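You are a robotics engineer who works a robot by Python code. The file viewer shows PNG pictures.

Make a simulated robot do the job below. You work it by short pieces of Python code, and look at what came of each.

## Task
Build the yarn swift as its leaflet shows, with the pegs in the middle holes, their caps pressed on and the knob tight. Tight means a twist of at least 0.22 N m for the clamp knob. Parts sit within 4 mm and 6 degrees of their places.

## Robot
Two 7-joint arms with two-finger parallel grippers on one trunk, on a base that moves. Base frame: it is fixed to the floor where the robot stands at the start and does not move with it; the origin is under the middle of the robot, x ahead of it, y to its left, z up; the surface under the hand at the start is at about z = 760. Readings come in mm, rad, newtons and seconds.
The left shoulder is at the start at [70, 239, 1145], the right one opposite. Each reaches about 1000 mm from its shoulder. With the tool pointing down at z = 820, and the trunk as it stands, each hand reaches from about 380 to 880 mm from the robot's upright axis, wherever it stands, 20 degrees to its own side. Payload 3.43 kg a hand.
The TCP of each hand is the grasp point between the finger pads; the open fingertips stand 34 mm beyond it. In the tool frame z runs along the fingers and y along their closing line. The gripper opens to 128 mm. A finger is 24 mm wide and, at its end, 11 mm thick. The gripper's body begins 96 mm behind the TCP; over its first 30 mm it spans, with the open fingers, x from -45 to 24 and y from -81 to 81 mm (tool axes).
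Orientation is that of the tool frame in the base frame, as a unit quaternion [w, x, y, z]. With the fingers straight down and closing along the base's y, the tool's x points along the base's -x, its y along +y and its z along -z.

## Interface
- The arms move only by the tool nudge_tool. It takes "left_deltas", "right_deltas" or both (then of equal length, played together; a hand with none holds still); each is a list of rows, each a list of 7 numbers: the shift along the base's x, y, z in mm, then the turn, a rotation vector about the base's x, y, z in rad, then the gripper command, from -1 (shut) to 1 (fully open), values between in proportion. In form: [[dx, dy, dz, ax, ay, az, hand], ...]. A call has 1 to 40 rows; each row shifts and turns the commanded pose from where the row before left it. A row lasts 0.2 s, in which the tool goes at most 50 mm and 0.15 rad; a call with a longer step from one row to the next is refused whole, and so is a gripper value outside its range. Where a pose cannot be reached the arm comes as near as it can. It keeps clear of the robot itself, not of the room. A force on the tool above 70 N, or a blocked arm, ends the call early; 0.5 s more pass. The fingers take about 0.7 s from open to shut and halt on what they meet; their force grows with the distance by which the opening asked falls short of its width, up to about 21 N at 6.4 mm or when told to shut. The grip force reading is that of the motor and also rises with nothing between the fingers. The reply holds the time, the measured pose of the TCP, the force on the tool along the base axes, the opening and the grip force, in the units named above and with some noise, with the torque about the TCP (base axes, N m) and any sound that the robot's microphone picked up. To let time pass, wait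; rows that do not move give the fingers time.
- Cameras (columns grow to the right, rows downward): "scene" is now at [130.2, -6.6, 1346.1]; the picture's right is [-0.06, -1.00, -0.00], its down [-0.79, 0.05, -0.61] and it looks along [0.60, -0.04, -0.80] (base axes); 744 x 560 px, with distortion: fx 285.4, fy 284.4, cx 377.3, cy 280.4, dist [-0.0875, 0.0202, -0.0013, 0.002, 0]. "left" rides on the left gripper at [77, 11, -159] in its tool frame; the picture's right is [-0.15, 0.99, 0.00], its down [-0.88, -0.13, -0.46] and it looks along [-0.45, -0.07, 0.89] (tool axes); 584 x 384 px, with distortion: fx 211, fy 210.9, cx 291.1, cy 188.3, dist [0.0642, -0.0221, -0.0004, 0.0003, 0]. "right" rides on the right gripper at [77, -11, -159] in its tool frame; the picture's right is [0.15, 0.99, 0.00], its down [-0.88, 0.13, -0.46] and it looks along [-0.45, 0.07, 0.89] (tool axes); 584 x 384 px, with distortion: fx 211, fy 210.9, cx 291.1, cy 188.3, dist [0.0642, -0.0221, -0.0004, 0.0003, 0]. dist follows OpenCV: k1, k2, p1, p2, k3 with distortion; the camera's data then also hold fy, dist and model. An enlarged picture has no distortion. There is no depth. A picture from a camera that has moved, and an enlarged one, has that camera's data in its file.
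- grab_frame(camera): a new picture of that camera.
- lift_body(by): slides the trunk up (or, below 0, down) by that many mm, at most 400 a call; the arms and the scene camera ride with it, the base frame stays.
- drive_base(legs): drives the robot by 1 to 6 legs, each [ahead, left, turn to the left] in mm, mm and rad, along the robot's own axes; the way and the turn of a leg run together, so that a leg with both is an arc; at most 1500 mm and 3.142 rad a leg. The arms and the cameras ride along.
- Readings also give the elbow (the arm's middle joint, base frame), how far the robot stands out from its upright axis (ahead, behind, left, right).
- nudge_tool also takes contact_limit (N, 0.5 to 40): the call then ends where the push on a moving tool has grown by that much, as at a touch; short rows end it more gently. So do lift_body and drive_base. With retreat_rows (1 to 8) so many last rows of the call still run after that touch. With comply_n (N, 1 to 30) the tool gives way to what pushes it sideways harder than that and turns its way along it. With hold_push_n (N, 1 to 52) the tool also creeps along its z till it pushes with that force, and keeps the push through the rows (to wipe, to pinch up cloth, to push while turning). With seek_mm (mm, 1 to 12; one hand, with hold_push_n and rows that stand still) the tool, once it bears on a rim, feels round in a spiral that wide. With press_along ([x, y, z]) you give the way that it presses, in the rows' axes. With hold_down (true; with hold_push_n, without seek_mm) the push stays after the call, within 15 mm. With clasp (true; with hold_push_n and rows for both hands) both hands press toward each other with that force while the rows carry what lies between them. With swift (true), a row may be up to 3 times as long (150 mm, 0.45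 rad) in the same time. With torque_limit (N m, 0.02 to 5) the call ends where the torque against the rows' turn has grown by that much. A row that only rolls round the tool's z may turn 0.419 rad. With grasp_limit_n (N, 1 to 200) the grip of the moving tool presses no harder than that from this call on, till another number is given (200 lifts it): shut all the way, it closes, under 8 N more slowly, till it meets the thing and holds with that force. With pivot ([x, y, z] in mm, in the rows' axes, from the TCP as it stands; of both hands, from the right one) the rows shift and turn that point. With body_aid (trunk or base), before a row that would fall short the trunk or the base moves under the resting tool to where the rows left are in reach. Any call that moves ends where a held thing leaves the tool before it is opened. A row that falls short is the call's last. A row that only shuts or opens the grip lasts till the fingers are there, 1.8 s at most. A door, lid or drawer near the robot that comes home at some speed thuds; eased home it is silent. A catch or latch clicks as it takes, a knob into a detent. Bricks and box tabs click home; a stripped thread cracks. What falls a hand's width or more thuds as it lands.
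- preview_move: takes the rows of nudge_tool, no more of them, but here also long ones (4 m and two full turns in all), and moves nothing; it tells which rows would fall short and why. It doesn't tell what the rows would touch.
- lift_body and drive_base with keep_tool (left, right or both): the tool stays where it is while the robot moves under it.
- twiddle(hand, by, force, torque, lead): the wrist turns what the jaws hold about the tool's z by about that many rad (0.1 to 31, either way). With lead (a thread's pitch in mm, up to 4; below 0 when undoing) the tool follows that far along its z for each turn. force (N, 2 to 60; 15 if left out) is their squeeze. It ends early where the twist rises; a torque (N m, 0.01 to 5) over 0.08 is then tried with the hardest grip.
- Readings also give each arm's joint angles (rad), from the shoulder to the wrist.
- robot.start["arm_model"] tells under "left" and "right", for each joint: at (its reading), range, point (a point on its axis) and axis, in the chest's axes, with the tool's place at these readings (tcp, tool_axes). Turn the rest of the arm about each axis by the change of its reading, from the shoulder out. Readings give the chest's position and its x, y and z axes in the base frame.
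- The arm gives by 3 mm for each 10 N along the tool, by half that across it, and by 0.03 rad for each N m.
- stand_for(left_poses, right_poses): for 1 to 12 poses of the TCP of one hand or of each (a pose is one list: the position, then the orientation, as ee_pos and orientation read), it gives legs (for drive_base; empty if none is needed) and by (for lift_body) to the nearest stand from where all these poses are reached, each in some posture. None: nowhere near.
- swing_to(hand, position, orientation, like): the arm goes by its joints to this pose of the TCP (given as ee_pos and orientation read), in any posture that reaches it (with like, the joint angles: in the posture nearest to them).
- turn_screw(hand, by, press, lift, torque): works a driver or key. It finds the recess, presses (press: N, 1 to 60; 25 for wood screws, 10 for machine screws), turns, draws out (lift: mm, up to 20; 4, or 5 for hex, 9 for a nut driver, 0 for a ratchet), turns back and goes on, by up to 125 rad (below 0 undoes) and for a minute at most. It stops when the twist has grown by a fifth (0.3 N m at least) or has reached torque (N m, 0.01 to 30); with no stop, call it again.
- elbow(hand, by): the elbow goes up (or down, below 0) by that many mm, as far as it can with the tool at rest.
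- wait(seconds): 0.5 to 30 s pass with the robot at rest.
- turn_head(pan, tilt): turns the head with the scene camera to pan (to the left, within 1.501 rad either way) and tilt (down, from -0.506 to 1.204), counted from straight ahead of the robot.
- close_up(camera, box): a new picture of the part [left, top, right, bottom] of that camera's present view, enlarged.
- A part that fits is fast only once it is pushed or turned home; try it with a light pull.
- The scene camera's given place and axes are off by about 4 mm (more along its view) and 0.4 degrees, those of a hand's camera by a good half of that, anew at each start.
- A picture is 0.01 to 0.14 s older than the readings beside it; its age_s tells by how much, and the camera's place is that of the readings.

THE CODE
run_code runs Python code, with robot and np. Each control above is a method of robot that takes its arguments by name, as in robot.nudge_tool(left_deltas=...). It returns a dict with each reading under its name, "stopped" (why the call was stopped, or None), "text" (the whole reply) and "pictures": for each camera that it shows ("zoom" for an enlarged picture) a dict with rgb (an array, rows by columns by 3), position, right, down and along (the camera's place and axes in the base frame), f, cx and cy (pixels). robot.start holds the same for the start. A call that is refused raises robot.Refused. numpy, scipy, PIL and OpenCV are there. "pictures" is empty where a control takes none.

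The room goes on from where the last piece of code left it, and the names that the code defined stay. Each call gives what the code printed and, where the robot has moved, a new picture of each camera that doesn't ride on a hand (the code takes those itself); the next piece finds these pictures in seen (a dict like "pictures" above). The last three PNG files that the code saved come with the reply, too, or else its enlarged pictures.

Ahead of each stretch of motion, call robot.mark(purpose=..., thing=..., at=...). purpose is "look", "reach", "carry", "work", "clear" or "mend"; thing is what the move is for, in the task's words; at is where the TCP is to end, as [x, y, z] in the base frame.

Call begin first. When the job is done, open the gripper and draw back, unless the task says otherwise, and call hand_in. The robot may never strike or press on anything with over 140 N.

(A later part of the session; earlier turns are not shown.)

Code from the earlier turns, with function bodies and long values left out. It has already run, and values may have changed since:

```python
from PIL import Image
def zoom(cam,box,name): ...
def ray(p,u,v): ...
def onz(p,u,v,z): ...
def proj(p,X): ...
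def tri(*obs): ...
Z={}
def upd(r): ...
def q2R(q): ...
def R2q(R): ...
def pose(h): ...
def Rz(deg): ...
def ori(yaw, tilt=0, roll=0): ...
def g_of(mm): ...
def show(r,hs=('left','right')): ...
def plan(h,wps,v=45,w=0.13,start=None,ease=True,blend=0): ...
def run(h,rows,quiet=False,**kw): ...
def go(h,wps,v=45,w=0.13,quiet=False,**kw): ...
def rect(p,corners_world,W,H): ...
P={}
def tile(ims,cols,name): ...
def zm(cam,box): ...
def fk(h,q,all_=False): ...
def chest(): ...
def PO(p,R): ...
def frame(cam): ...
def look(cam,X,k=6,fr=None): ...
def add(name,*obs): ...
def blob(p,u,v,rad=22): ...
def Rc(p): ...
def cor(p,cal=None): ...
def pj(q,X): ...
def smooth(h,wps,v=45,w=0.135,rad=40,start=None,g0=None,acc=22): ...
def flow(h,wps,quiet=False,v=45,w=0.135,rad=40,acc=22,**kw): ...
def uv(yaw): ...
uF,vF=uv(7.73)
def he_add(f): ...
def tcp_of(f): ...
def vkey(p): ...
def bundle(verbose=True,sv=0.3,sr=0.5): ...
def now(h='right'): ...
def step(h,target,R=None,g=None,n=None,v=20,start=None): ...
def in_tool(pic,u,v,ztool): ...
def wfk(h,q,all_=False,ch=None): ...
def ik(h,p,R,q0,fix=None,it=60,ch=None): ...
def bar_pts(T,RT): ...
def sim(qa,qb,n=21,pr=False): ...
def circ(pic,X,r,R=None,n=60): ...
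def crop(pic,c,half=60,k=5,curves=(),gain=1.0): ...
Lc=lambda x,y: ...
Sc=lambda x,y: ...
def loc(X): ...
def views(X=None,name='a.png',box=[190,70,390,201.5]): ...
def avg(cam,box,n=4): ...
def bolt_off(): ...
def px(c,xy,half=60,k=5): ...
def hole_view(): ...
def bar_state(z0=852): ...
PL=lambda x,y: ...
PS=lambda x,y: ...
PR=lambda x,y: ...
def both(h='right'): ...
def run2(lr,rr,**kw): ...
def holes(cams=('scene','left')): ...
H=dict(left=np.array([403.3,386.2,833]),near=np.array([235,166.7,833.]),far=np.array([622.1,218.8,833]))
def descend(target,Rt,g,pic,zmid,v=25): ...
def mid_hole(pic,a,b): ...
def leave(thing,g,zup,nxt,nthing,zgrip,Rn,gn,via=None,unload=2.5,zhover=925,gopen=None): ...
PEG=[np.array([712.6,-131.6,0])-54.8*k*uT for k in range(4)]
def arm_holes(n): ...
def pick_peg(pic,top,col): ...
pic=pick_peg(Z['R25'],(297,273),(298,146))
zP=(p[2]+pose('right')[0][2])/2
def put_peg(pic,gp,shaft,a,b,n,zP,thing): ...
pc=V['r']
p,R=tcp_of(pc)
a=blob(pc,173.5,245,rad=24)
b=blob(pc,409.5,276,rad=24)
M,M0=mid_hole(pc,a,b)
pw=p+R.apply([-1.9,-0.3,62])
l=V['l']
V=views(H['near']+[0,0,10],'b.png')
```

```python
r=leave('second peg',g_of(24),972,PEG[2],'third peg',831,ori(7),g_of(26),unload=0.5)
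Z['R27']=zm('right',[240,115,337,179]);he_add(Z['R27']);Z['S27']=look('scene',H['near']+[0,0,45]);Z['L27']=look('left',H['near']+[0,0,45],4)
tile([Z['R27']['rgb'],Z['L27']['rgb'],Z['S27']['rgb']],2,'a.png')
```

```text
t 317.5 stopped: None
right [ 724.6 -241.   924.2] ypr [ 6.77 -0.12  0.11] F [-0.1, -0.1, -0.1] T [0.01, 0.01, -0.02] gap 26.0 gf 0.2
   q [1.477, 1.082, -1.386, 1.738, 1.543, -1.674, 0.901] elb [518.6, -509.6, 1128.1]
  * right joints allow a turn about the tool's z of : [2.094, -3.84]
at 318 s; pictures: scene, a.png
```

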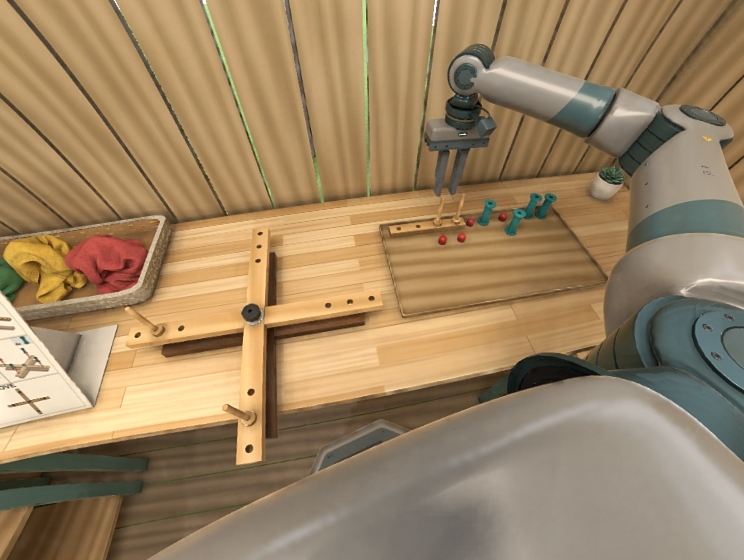

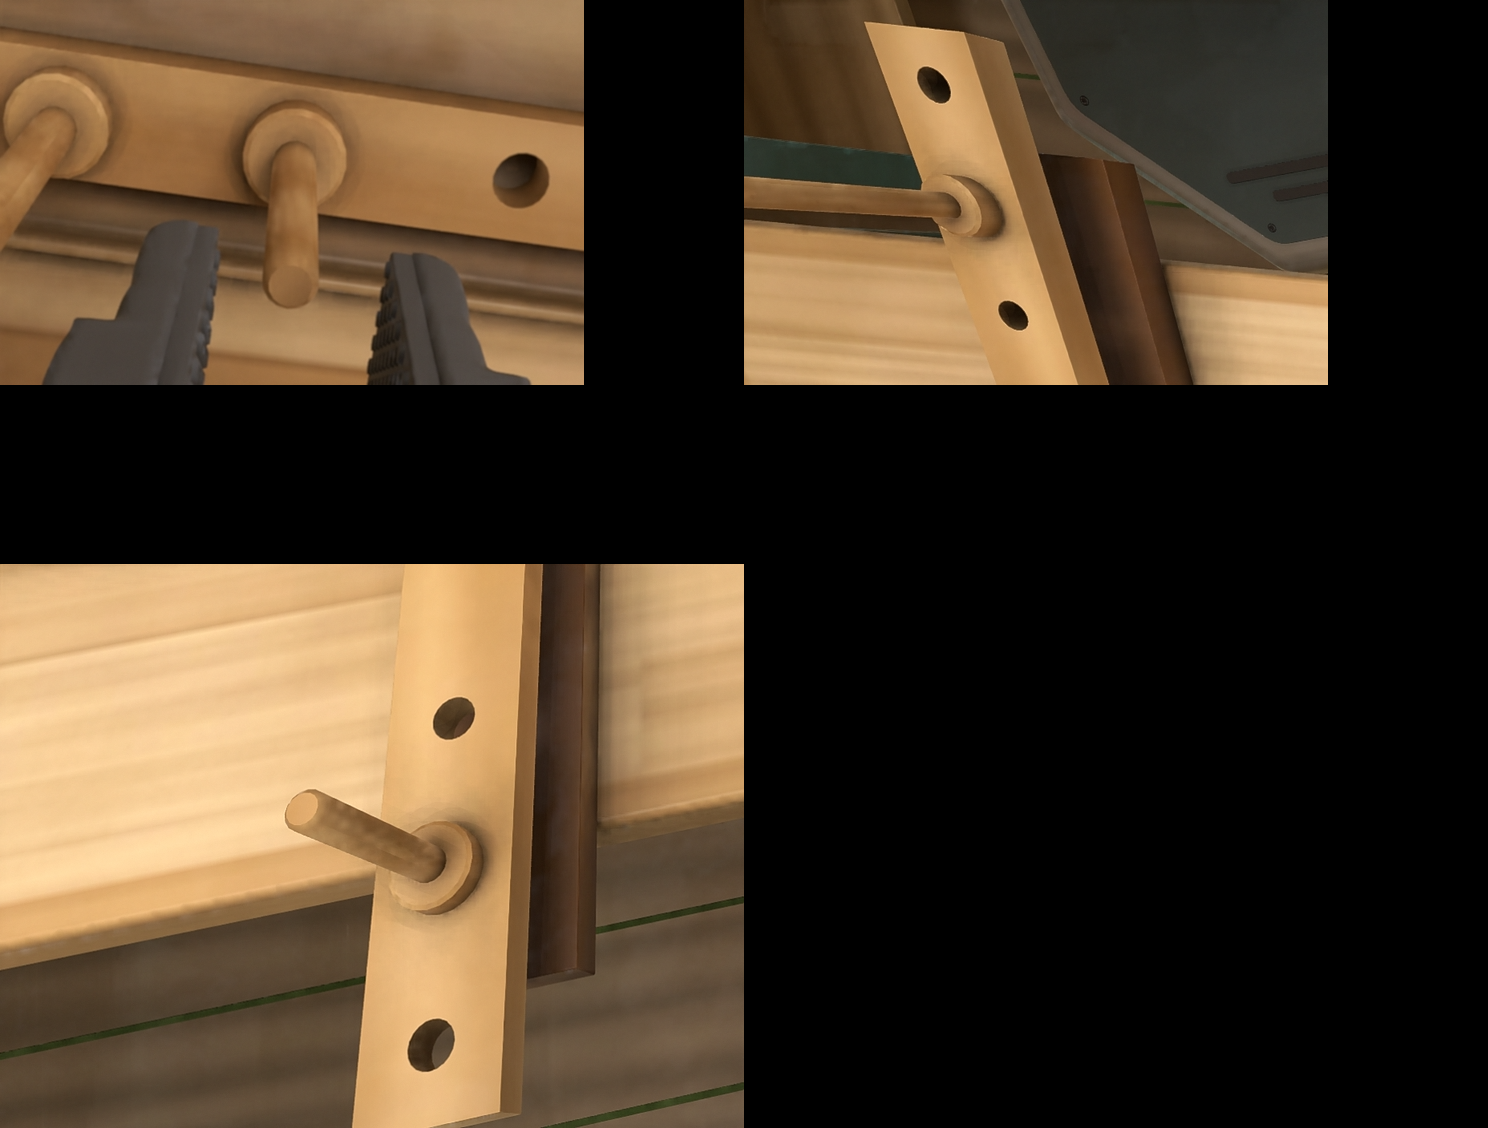

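```python
print('peg2 collar',tri((cor(Z['S27']),431,866-564),(cor(Z['L27']),952-744,207)),onz(cor(Z['S27']),302,809-564,927.5))
H['far']=arm_holes('far')
pic=pick_peg(Z['R27'],(290,287),(295,156));Image.fromarray(pic['rgb']).save('c.png');p,R=tcp_of(pic);zP=(p[2]+pose('right')[0][2])/2
Rt=ori(7.6);T=H['far'].copy();T[2]=928
robot.mark(purpose='carry',thing='third peg',at=[T[0],T[1],883])
r=flow('right',[(p+[0,0,60],None,-1),([712,-190,940],Rt,-1),([T[0]+8,T[1]-35,945],Rt,-1),(T,Rt,-1)],rad=25,v=48,acc=10)
Z['R28']=zm('right',[240,95,337,159]);V=views(H['far']+[0,0,20],'b.png');Image.fromarray(Z['R28']['rgb']).save('a.png')
```

```text
peg2 collar (array([235.18, 166.37, 843.18]), [0.17, 0.17]) [235.2  166.02 927.5 ]
far [[577.2  212.89 833.  ]
 [621.82 218.87 833.  ]
 [666.4  224.8  833.  ]]
peg [ 726.5  -241.21  874.8 ] [ 725.13 -241.53  792.3 ]
t 319.7 stopped: None
right [ 725.8 -240.9  831.7] ypr [7.34 0.   0.  ] F [0.4, -0.4, 1.2] T [-0.03, -0.05, 0.02] gap 8.9 gf 21.2
   q [1.323, 1.073, -1.417, 1.719, 1.443, -1.522, 0.881] elb [515.1, -510.2, 1086.9]
  * left_mean force : [-0.15, 0.32, 0.36]
  * right_mean force : [0.19, -0.36, 0.97]
  * right joints allow a turn about the tool's z of : [2.094, -3.84]
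[ 725.44 -240.66  832.59]
t 324.3 stopped: None
right [620.3 218.6 926.7] ypr [7.34 0.   0.  ] F [0.7, -0.7, 0.5] T [0.03, 0.06, 0.0] gap 8.9 gf 21.0
   q [1.541, 0.127, -1.443, 1.321, 1.51, -1.681, 1.431] elb [582.9, -119.2, 1130.4]
  * right joints allow a turn about the tool's z of : [1.571, -4.363]
tcp by cam [621.46 218.66 925.96]
at 324 s; pictures: scene, c.png, b.png, a.png
```

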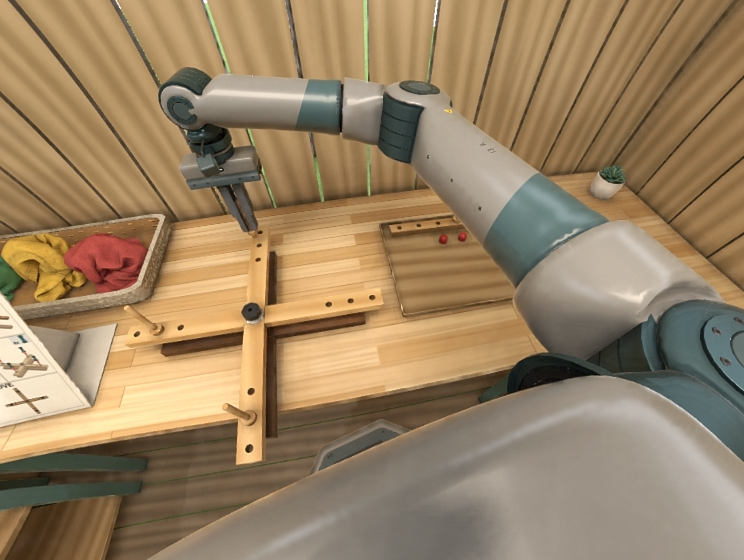

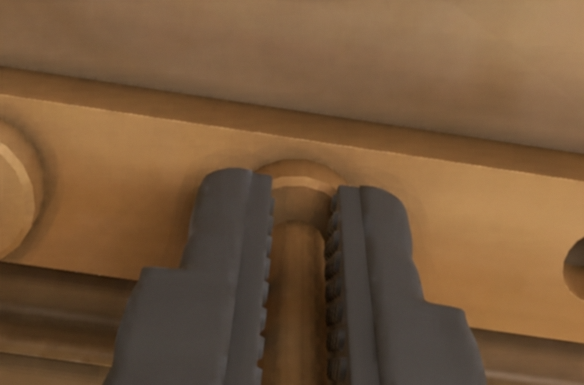

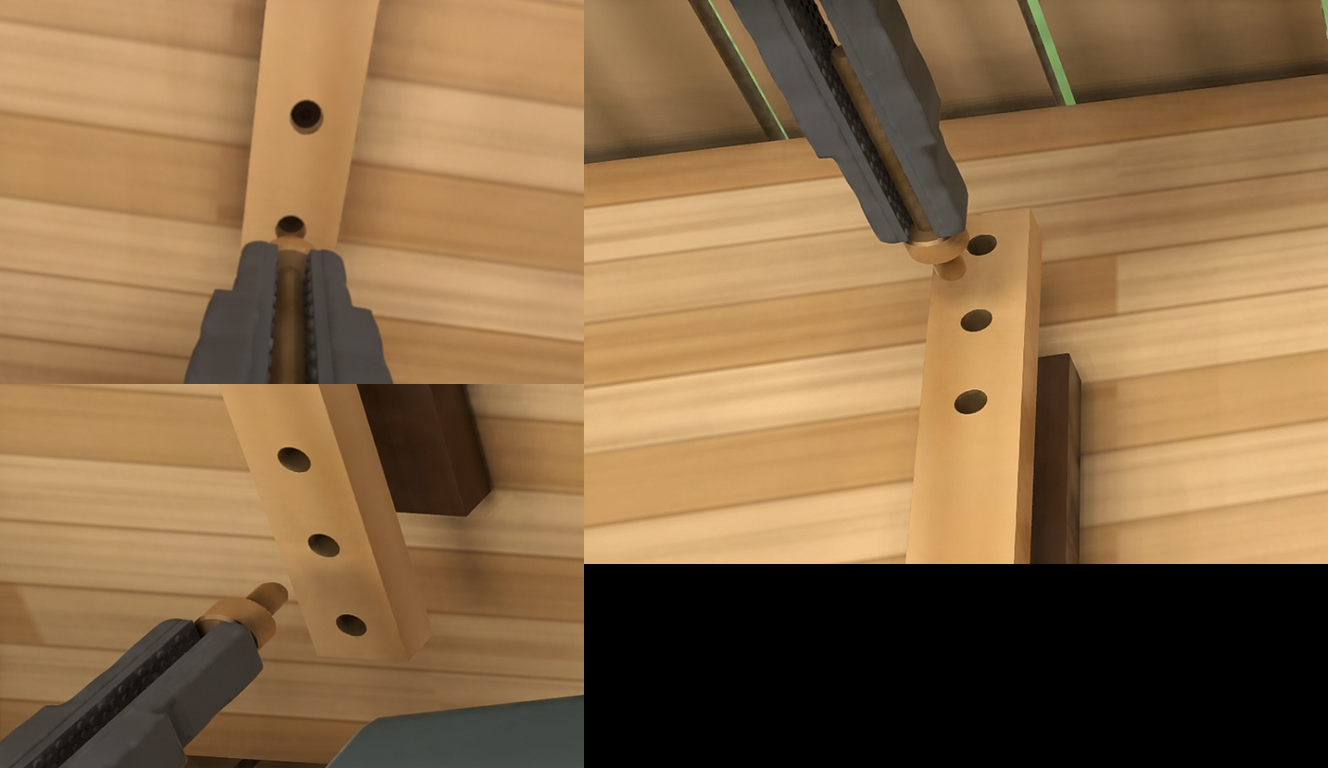

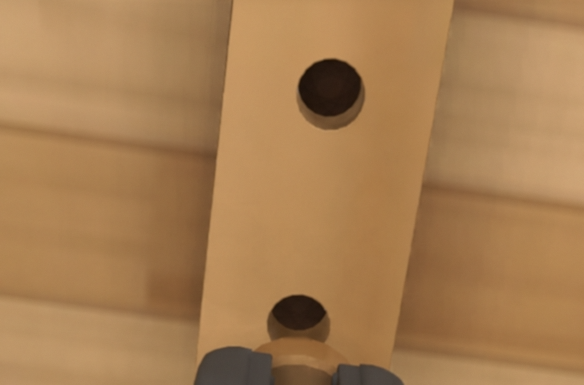

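```python
def two_holes(pic,a,b,L):
    c=cor(pic);z=833.
    for i in range(4):
        A,Bq=onz(c,*a,z),onz(c,*b,z);z=c['position'][2]-(c['position'][2]-z)*L/np.linalg.norm(A-Bq)
    return onz(c,*b,z),onz(c,*b,833)
pc=Z['R28'];p,R=tcp_of(pc);M,M0=two_holes(pc,(331,94),(298.5,324.5),45);h=in_tool(pic,300,221,38.4+(zP-830.7))-[4.8,0,0];h[1]=-0.3
pw=p+R.apply([h[0],h[1],62+(zP-830.7)]);print(h,M,M0,pw);d=(M+M0)/2-pw
zt=(p[2]+pose('right')[0][2])/2;dz=zt-(zP+51.5+12+3);print(d,dz)
r=run('right',[[float(d[0]),float(d[1]),-dz*0.4,0,0,0,-1],[0,0,-dz*0.4,0,0,0,-1],[0,0,-dz*0.2,0,0,0,-1]])
def side(X,half=45,k=6):
    l=look('left',X);s=look('scene',X);cl_,cs_=pj(cor(l),X),pj(cor(s),X);ims=[]
    for pc,c_ in((l,cl_),(s,cs_)):
        ims.append(crop(pc,c_,half=half,k=k,gain=1.2));print('1mm x,y,z ->',[np.round((pj(cor(pc),X+e)-c_)*k,1).tolist() for e in np.eye(3)])
    tile(ims,2,'a.png');return l,s,cl_,cs_
side(H['far']+[0,0,6]);pc=zm('right',[240,105,337,169]);he_add(pc);Image.fromarray(pc['rgb']).save('b.png')
```

```text
[-1.48 -0.3  39.85] [622.08 218.4  830.2 ] [621.27 218.2  833.  ] [622.86 218.51 862.52]
[ -1.19  -0.21 -30.91] 27.686696023348077
t 325.3 stopped: None
right [619.5 218.1 899.6] ypr [7.34 0.   0.  ] F [0.2, -0.2, 0.4] T [0.01, -0.04, 0.05] gap 8.9 gf 21.2
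   q [1.497, 0.127, -1.463, 1.326, 1.475, -1.648, 1.435] elb [580.3, -122.8, 1114.6]
  * right joints allow a turn about the tool's z of : [1.571, -4.363]
1mm x,y,z -> [[1.9, 10.9], [14.9, 2.5], [-10.3, 9.4]]
1mm x,y,z -> [[2.7, -10.7], [-14.6, 0.6], [-5.0, -9.8]]
at 325 s; pictures: scene, a.png, b.png
```

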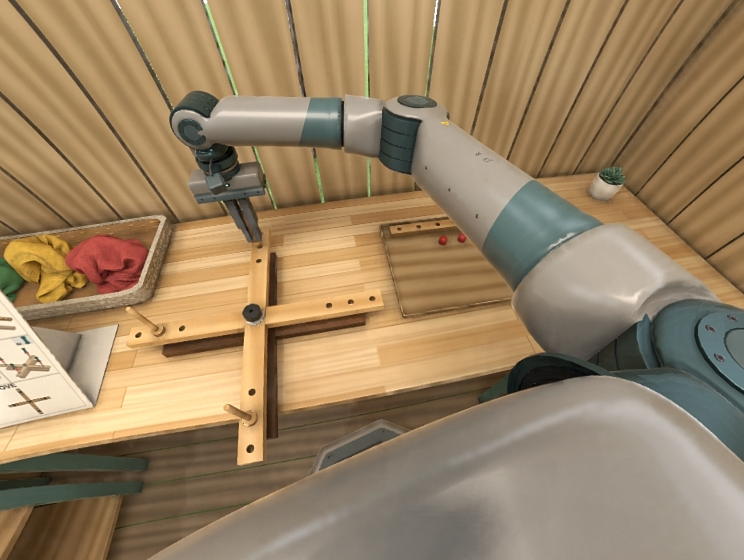

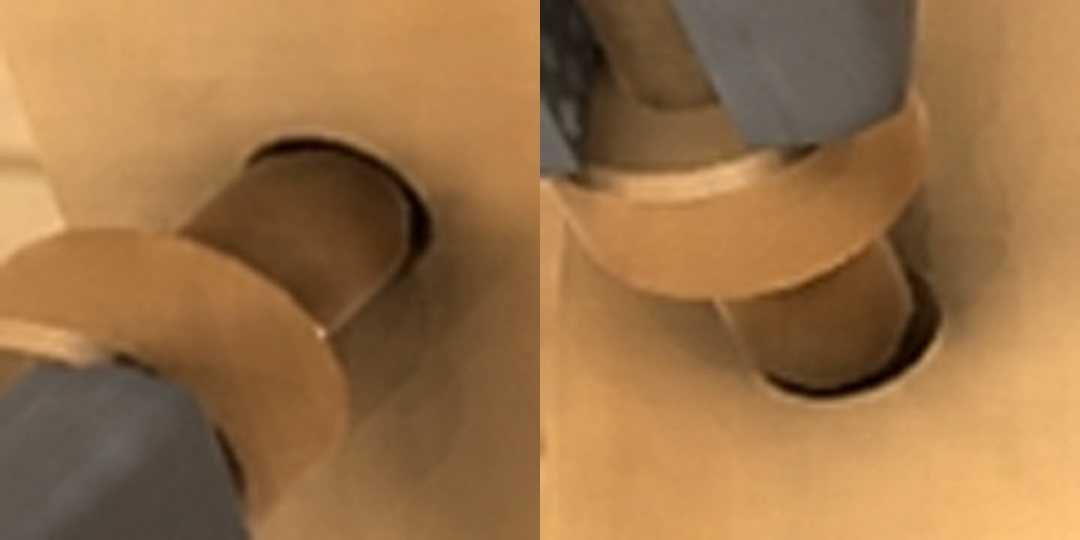

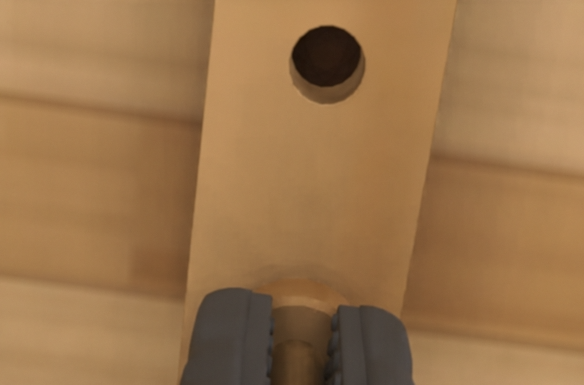

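```python
r=run('right',[[0.6,-0.3,-1.5,0,0,0,-1]]+[[0,0,-2.5,0,0,0,-1]]*6+[[0,0,-1,0,0,0,-1]],contact_limit=8)
side(H['far']+[0,0,6]);print(zP+51.5)
```

```text
t 327.2 stopped: None
right [620.4 216.3 883.2] ypr [ 7.34 -0.11 -0.01] F [1.1, -0.1, 0.4] T [0.01, -0.08, -0.01] gap 8.9 gf 20.4
   q [1.475, 0.129, -1.471, 1.326, 1.454, -1.63, 1.431] elb [577.4, -119.8, 1103.2]
  * right joints allow a turn about the tool's z of : [1.571, -4.363]
1mm x,y,z -> [[1.9, 10.9], [14.9, 2.5], [-10.3, 9.4]]
1mm x,y,z -> [[2.7, -10.7], [-14.6, 0.6], [-5.0, -9.8]]
883.6457005993719
at 327 s; pictures: scene, a.png
```

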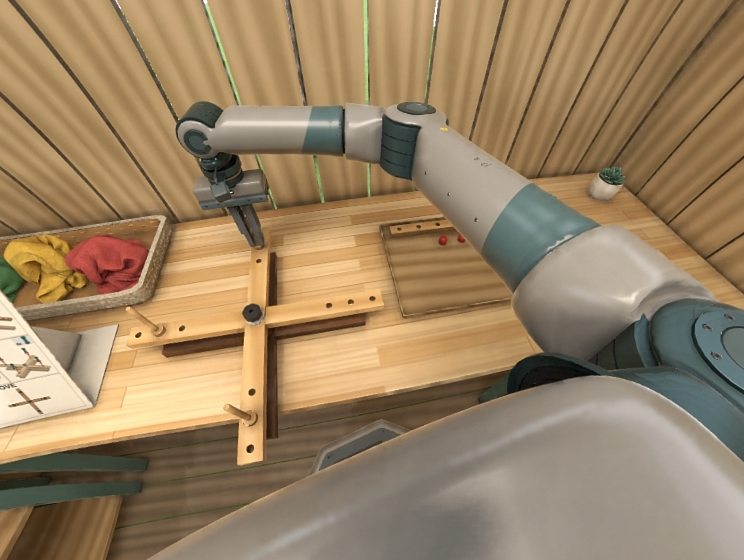

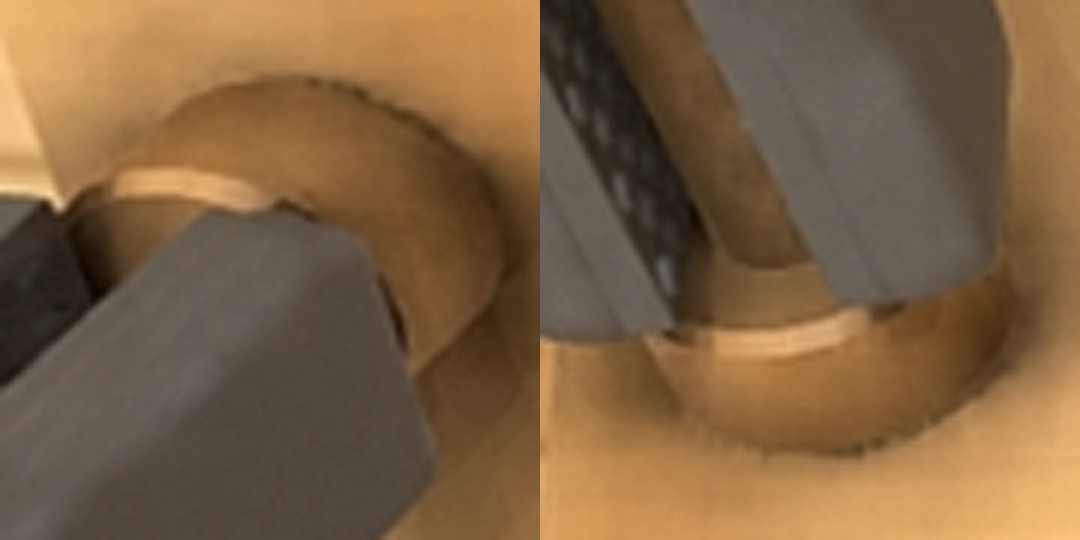

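```python
r=run('right',[[0,0,-1.2,0,0,0,-1]]*2)
r=leave('third peg',g_of(24),972,PEG[3],'fourth peg',831,ori(7),g_of(26),unload=2)
Z['R29']=zm('right',[240,115,337,179]);he_add(Z['R29']);Z['S29']=look('scene',H['far']+[0,0,45]);Z['L29']=look('left',H['far']+[0,0,45],6)
tile([Z['R29']['rgb'],Z['L29']['rgb'],Z['S29']['rgb']],2,'a.png')
```

```text
t 327.8 stopped: None
right [620.2 217.1 882.1] ypr [ 7.34 -0.11 -0.01] F [0.6, -1.4, 4.0] T [0.0, -0.05, 0.02] gap 8.9 gf 20.5
   q [1.473, 0.127, -1.471, 1.325, 1.452, -1.628, 1.431] elb [581.0, -123.5, 1106.3]
  * right joints allow a turn about the tool's z of : [1.571, -4.363]
t 333.0 stopped: None
right [ 730.6 -293.1  927.6] ypr [ 7.   -0.13  0.22] F [0.1, 0.3, 0.8] T [-0.03, 0.03, -0.02] gap 26.1 gf 0.1
   q [1.429, 1.164, -1.335, 1.709, 1.531, -1.676, 0.785] elb [494.1, -538.5, 1131.6]
  * right joints allow a turn about the tool's z of : [2.094, -3.665]
at 333 s; pictures: scene, a.png
```

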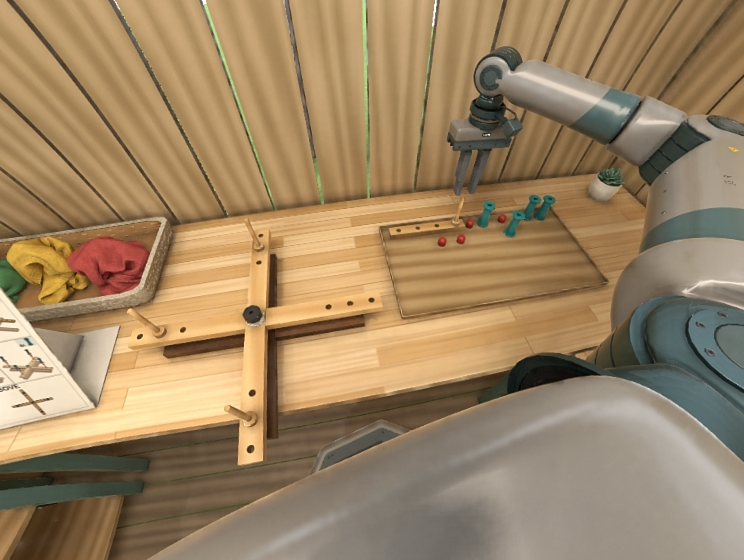

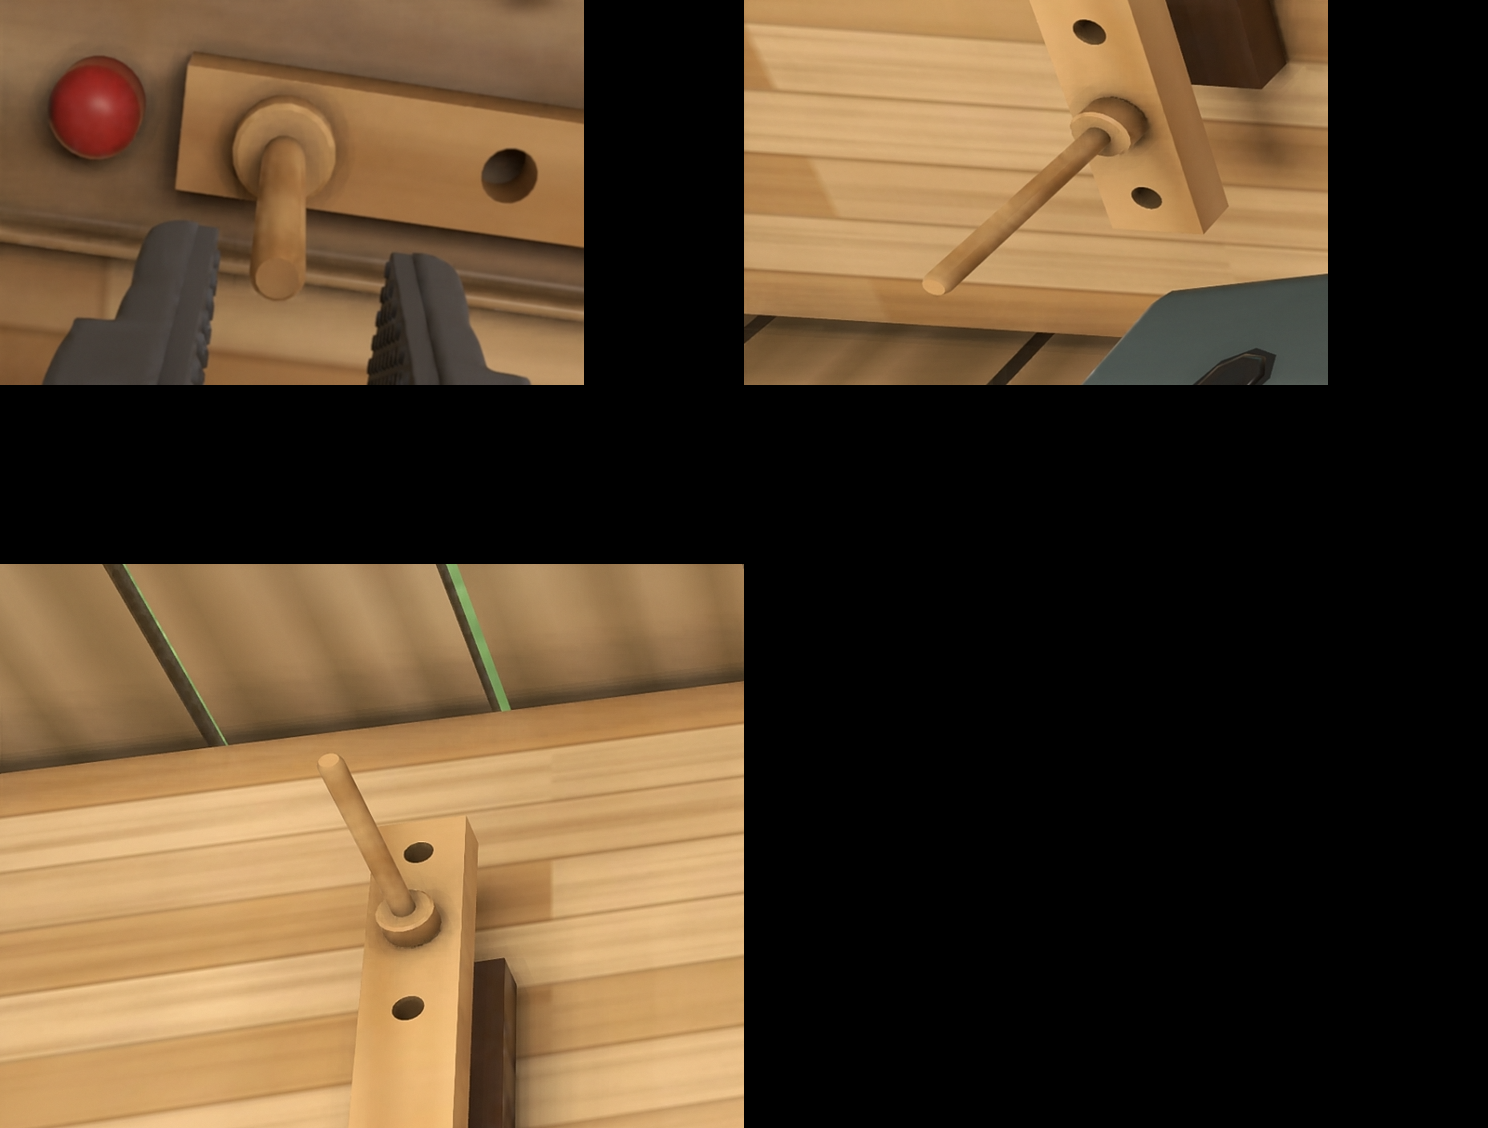

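```python
print('peg3 top',tri((cor(Z['S29']),328,760-564),(cor(Z['L29']),934-744,287)),'collar',tri((cor(Z['S29']),405,910-564),(cor(Z['L29']),1100-744,135)))
H['right']=arm_holes('right')
pic=pick_peg(Z['R29'],(277,278),(285,152));Image.fromarray(pic['rgb']).save('c.png');p,R=tcp_of(pic);zP=(p[2]+pose('right')[0][2])/2
Rt=ori(7.6);T=H['right'].copy();T[2]=928
robot.mark(purpose='carry',thing='fourth peg',at=[T[0],T[1],883])
r=flow('right',[(p+[0,0,60],None,-1),([700,-262,935],Rt,-1),([T[0]+25,T[1]-25,945],Rt,-1),(T,Rt,-1)],rad=25,v=48,acc=10)
Z['R30']=zm('right',[240,105,337,169]);V=views(H['right']+[0,0,20],'b.png');Image.fromarray(Z['R30']['rgb']).save('a.png')
```

```text
peg3 top (array([622.44, 219.38, 925.55]), [0.62, 0.62]) collar (array([622.47, 219.21, 842.33]), [0.32, 0.32])
right [[448.71  43.64 833.  ]
 [454.67  -1.08 833.  ]
 [460.72 -45.75 833.  ]]
peg [ 732.41 -295.17  874.8 ] [ 731.52 -295.14  792.3 ]
t 335.2 stopped: None
right [ 733.5 -297.2  831.4] ypr [ 6.99  0.24 -0.21] F [0.0, 0.0, -0.5] T [0.04, 0.01, -0.03] gap 9.2 gf 21.3
   q [1.304, 1.154, -1.414, 1.676, 1.452, -1.497, 0.766] elb [493.6, -537.9, 1101.1]
  * left_mean force : [-0.11, -0.1, -0.17]
  * right_mean force : [0.01, 0.17, -0.05]
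  * right joints allow a turn about the tool's z of : [2.269, -3.665]
[ 734.17 -296.19  830.05]
t 339.3 stopped: None
right [454.5   0.3 926.6] ypr [ 7.8  -0.24  0.21] F [0.1, 0.0, -0.2] T [-0.03, 0.0, 0.02] gap 9.2 gf 20.9
   q [1.499, 0.559, -1.414, 2.321, 1.6, -1.696, 1.993] elb [599.2, -304.8, 1120.3]
  * right joints allow a turn about the tool's z of : [0.873, -4.887]
tcp by cam [455.02   1.31 926.65]
at 339 s; pictures: scene, c.png, b.png, a.png
```

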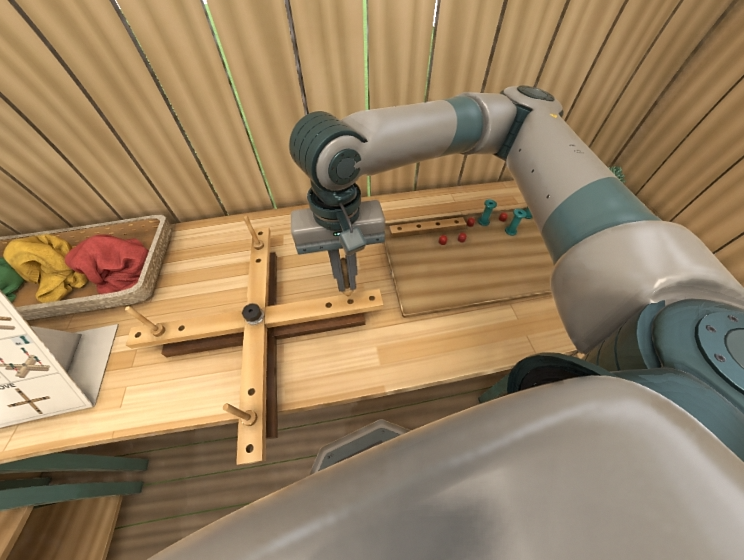

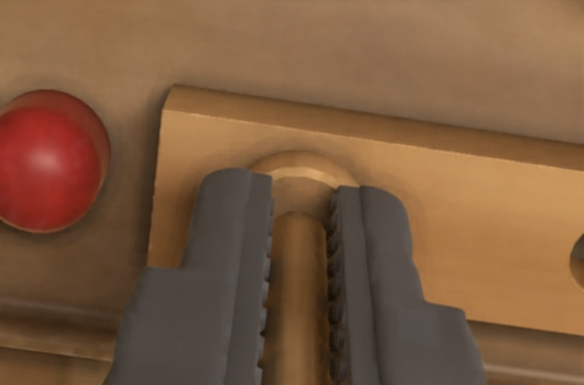

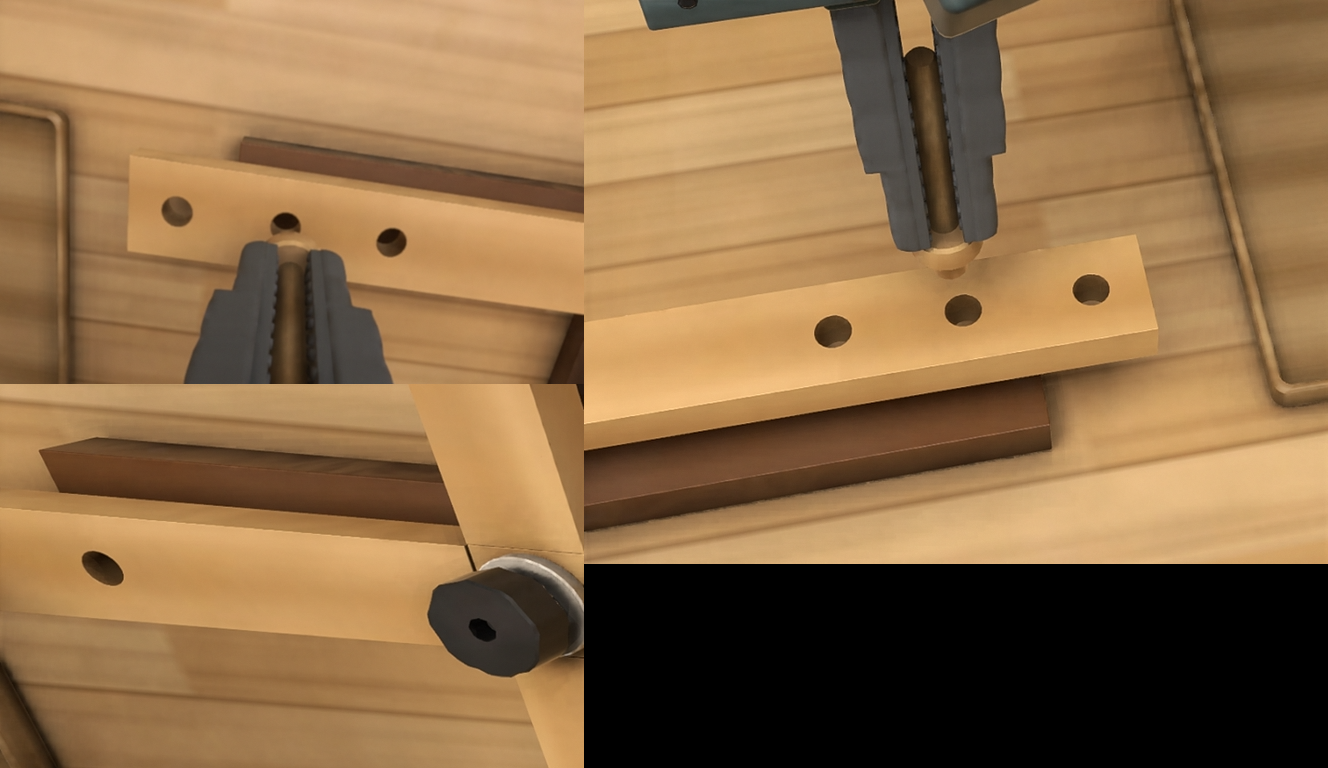

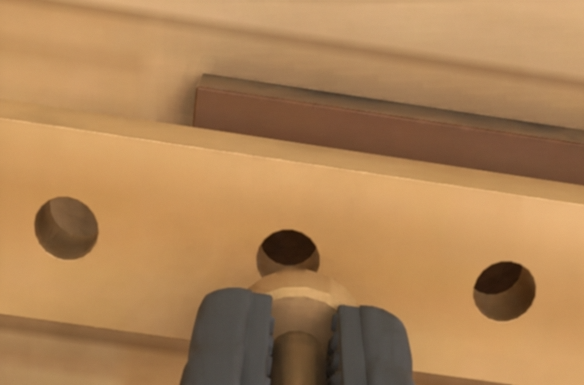

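```python
pc=Z['R30'];p,R=tcp_of(pc);M,M0=mid_hole(pc,(66.5,227.5),(504,291));h=in_tool(pic,302,211,38.4+(zP-830.7))-[4.6,0,0];h[1]=-0.3
pw=p+R.apply([h[0],h[1],62]);d=M-pw;zt=(p[2]+pose('right')[0][2])/2;dz=zt-(zP+51.5+12+4);print(h,M,M0,d,dz)
r=run('right',[[float(d[0]),float(d[1]),-dz*0.4,0,0,0,-1],[0,0,-dz*0.4,0,0,0,-1],[0,0,-dz*0.2,0,0,0,-1]])
pc=zm('right',[230,115,346,191]);he_add(pc);p,R=tcp_of(pc);c=cor(pc)
a,b=[blob(pc,*pj(c,H['right']+k*uF),rad=44) for k in(-45,45)];M,M0=mid_hole(pc,a,b);pw=p+R.apply([h[0],h[1],62]);d=M-pw;print(a,b,M,M0,d)
s=look('scene',H['right']);tile([pc['rgb'],crop(s,pj(cor(s),H['right']+[0,0,6]),half=45,k=6,gain=1.2)],2,'a.png')
if np.hypot(d[0],d[1])<2.5:
    r=run('right',[[float(d[0]),float(d[1]),-1,0,0,0,-1]]+[[0,0,-2.5,0,0,0,-1]]*6+[[0,0,-1,0,0,0,-1]]*2,contact_limit=8);print(zP+51.5)
    s=look('scene',H['right']);Image.fromarray(crop(s,pj(cor(s),H['right']+[0,0,6]),half=60,k=5,gain=1.2)).save('b.png')
```

```text
[ 0.96 -0.3  38.43] [455.43  -0.92 831.46] [454.98  -1.02 833.  ] [  1.11  -2.04 -33.18] 28.398010025255758
t 340.3 stopped: None
right [455.3  -2.6 899.1] ypr [ 7.8  -0.24  0.21] F [-0.5, -0.5, -0.2] T [0.0, 0.02, 0.01] gap 9.2 gf 21.0
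   q [1.45, 0.569, -1.449, 2.325, 1.529, -1.679, 1.983] elb [599.2, -308.3, 1102.1]
  * right joints allow a turn about the tool's z of : [1.047, -4.887]
(np.float64(96.95399698340876), np.float64(173.99245852187028)) (np.float64(500.82166392092256), np.float64(231.23929159802304)) [453.97  -1.35 831.87] [453.61  -1.45 833.  ] [ 0.05  0.46 -5.87]
t 342.4 stopped: None
right [454.8  -2.6 881.5] ypr [ 8.02 -0.14  0.33] F [-1.2, 3.3, 1.3] T [0.1, 0.04, -0.01] gap 9.2 gf 21.0
   q [1.419, 0.574, -1.468, 2.323, 1.482, -1.665, 1.97] elb [597.9, -308.8, 1089.0]
  * right joints allow a turn about the tool's z of : [1.047, -4.887]
882.2264961757295
at 342 s; pictures: scene, a.png, b.png
```

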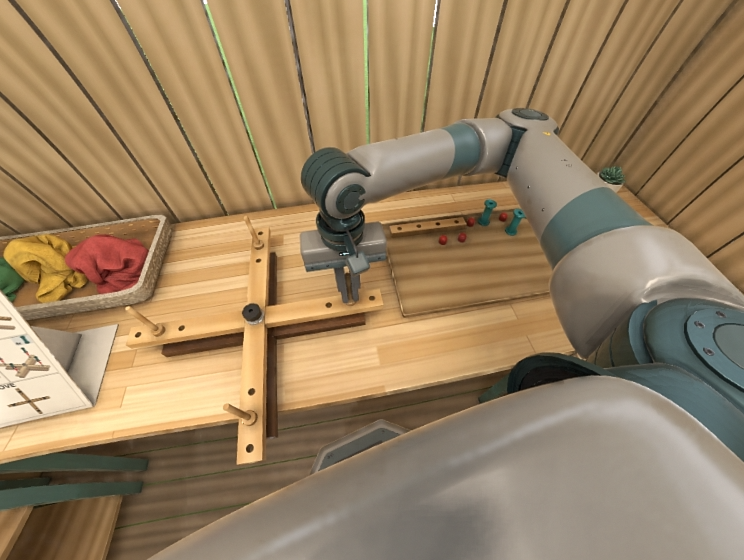

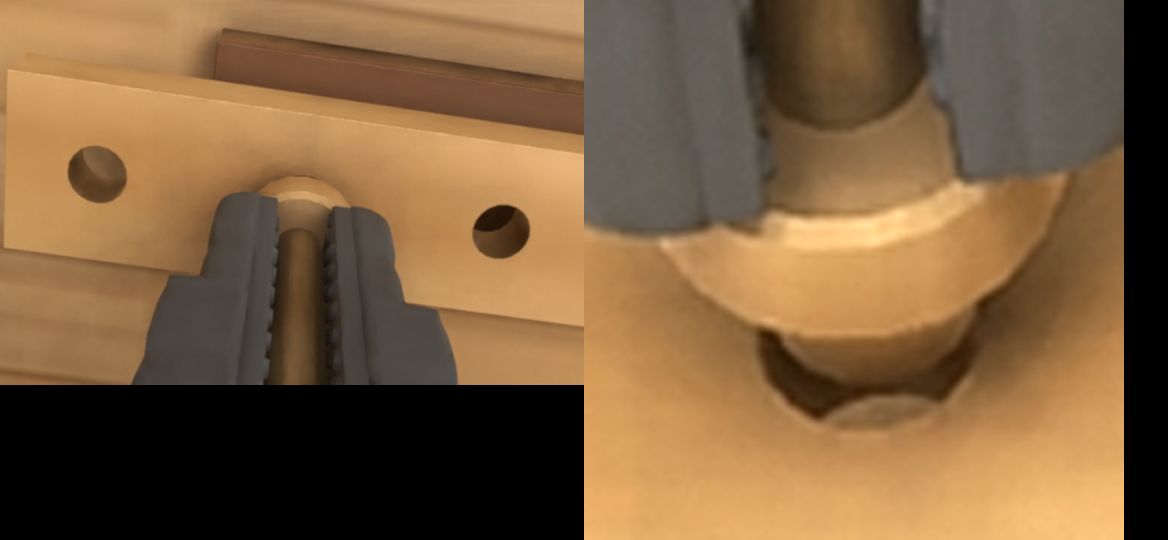

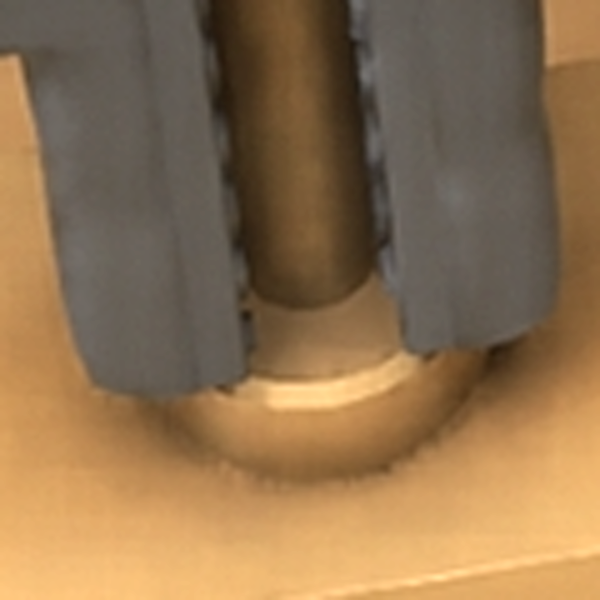

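```python
r=run('right',[[0.2,0.8,-1.2,0,0,0,-1]],quiet=True);print(r['right_contact_force'])
SP={k:P[k].copy() for k in('sp1','sp2','sp3','sp4')};print(SP)
r=leave('fourth peg',g_of(24),972,SP['sp2'],'first spool',850,ori(7.6),g_of(46),unload=1.2,zhover=890)
Z['R31']=zm('right',[240,125,337,189]);he_add(Z['R31'])
TP={}
for n in H: TP[n]=(look('scene',H[n]+[0,0,80]),look('left',H[n]+[0,0,94]))
ims=[]
for n in H:
    for pc in TP[n]:
        u0=pj(cor(pc),H[n]+[0,0,94]);print(n,u0.astype(int))
        ims.append(crop(pc,u0,half=40,k=4) if 0<u0[0]<pc['rgb'].shape[1] else np.zeros((320,320,3),np.uint8))
tile(ims,4,'b.png');Image.fromarray(Z['R31']['rgb']).save('a.png')
```

```text
[-0.5, 1.5, 7.1]
{'sp1': array([ 748.34, -384.09,  831.34]), 'sp2': array([ 705.74, -452.64,  832.36]), 'sp3': array([ 772.37, -527.68,  831.17]), 'sp4': array([ 770.23, -572.21,  830.95])}
t 347.9 stopped: None
right [ 706.3 -452.4  889.1] ypr [ 7.68  0.12 -0.11] F [-0.6, -0.4, 0.3] T [0.0, -0.01, 0.03] gap 46.1 gf 0.0
   q [1.271, 1.435, -1.279, 1.665, 1.527, -1.567, 0.463] elb [407.0, -617.6, 1129.8]
  * right joints allow a turn about the tool's z of : [2.443, -3.491]
left [337 262]
left [286 197]
near [354 271]
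near [-52 190]
far [360 261]
far [289 195]
right [368 253]
right [-432  193]
at 348 s; pictures: scene, b.png, a.png
```

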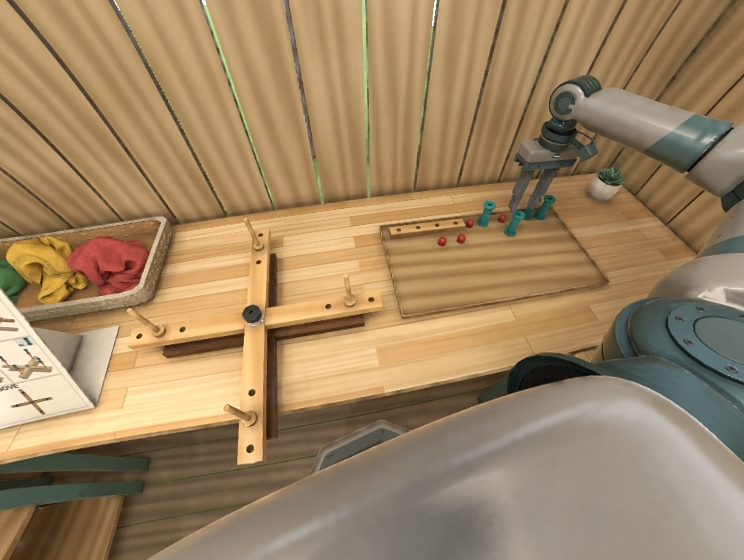

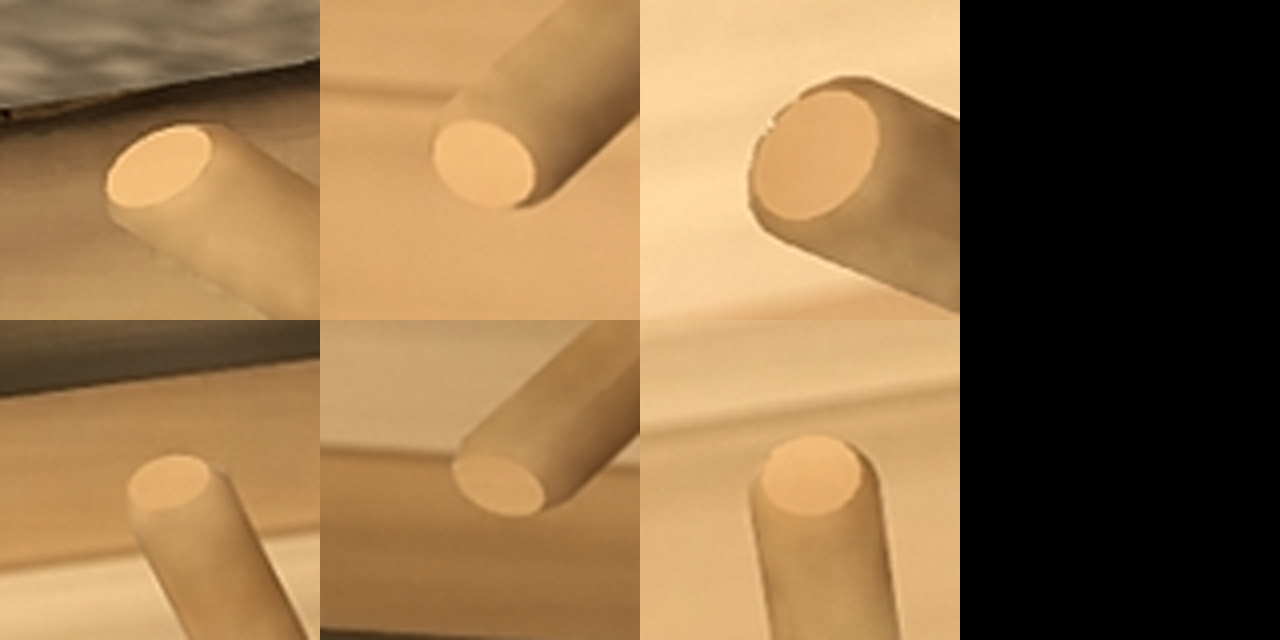

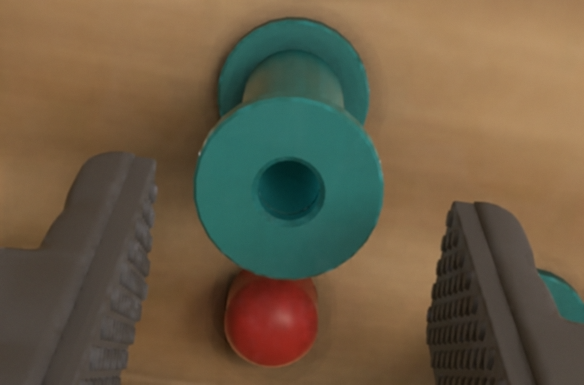

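```python
def pick_spool(pic,uv_,yaw):
    G=onz(cor(pic),*uv_,831.6);print('spool',G);G[2]=850
    r=run('right',descend(G,ori(yaw),g_of(44),pic,870,v=22)+[[0,0,0,0,0,0,g_of(44)]],quiet=True)
    r=run('right',[[0,0,0,0,0,0,-1]])
    q=zm('right',[240,125,337,189]);he_add(q);p=tcp_of(q)[0];z=(p[2]+pose('right')[0][2])/2;print(p,z);return q,z
def carry_spool(q,z,n,yaw,thing):
    p,R=tcp_of(q);Rt=ori(yaw);T=H[n].copy();T[2]=927.5+(z-763.3)+11
    robot.mark(purpose='carry',thing=thing,at=[T[0],T[1],z+81.5])
    d=T-p;d[2]=0;d/=np.linalg.norm(d)
    r=flow('right',[(p+[0,0,75],None,-1),([*(p+d*130)[:2],1042],Rt,-1),([*(T-d*35)[:2],1042],Rt,-1),(T,Rt,-1)],rad=25,v=48,acc=14)
    a=zm('right',[230,85,346,161]);b=zm('right',[240,125,337,189]);he_add(a);s=look('scene',H[n]+[0,0,110]);l=look('left',H[n]+[0,0,110])
    tile([a['rgb'],b['rgb'],q['rgb'],l['rgb']],2,'a.png');Image.fromarray(s['rgb']).save('b.png');return a,b,s,l
q,zS=pick_spool(Z['R31'],(290,191),7.6)
a,b,s,l=carry_spool(q,zS,'left',7.6,'first spool')
```

```text
spool [ 704.4  -455.45  831.6 ]
t 349.7 stopped: None
right [ 704.4 -455.3  851.8] ypr [ 7.22 -0.21 -0.24] F [0.1, -0.1, 0.9] T [-0.01, -0.03, 0.01] gap 32.7 gf 21.0
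   q [1.199, 1.436, -1.307, 1.665, 1.504, -1.466, 0.471] elb [404.8, -616.1, 1126.1]
  * left_mean force : [-0.21, -0.33, -0.01]
  * right_mean force : [0.01, 0.35, -0.1]
  * right joints allow a turn about the tool's z of : [2.443, -3.316]
[ 705.64 -455.32  850.22] 851.0119774342705
t 356.0 stopped: None
right [ 406.   388.1 1024.2] ypr [7.57 0.11 0.12] F [-0.3, -0.2, 0.1] T [-0.01, -0.02, 0.01] gap 32.7 gf 21.0
   q [1.766, -0.36, -1.48, 1.103, 1.724, -1.663, 1.716] elb [463.9, 51.0, 1227.8]
  * right joints allow a turn about the tool's z of : [1.222, -4.712]
at 356 s; pictures: scene, a.png, b.png
```

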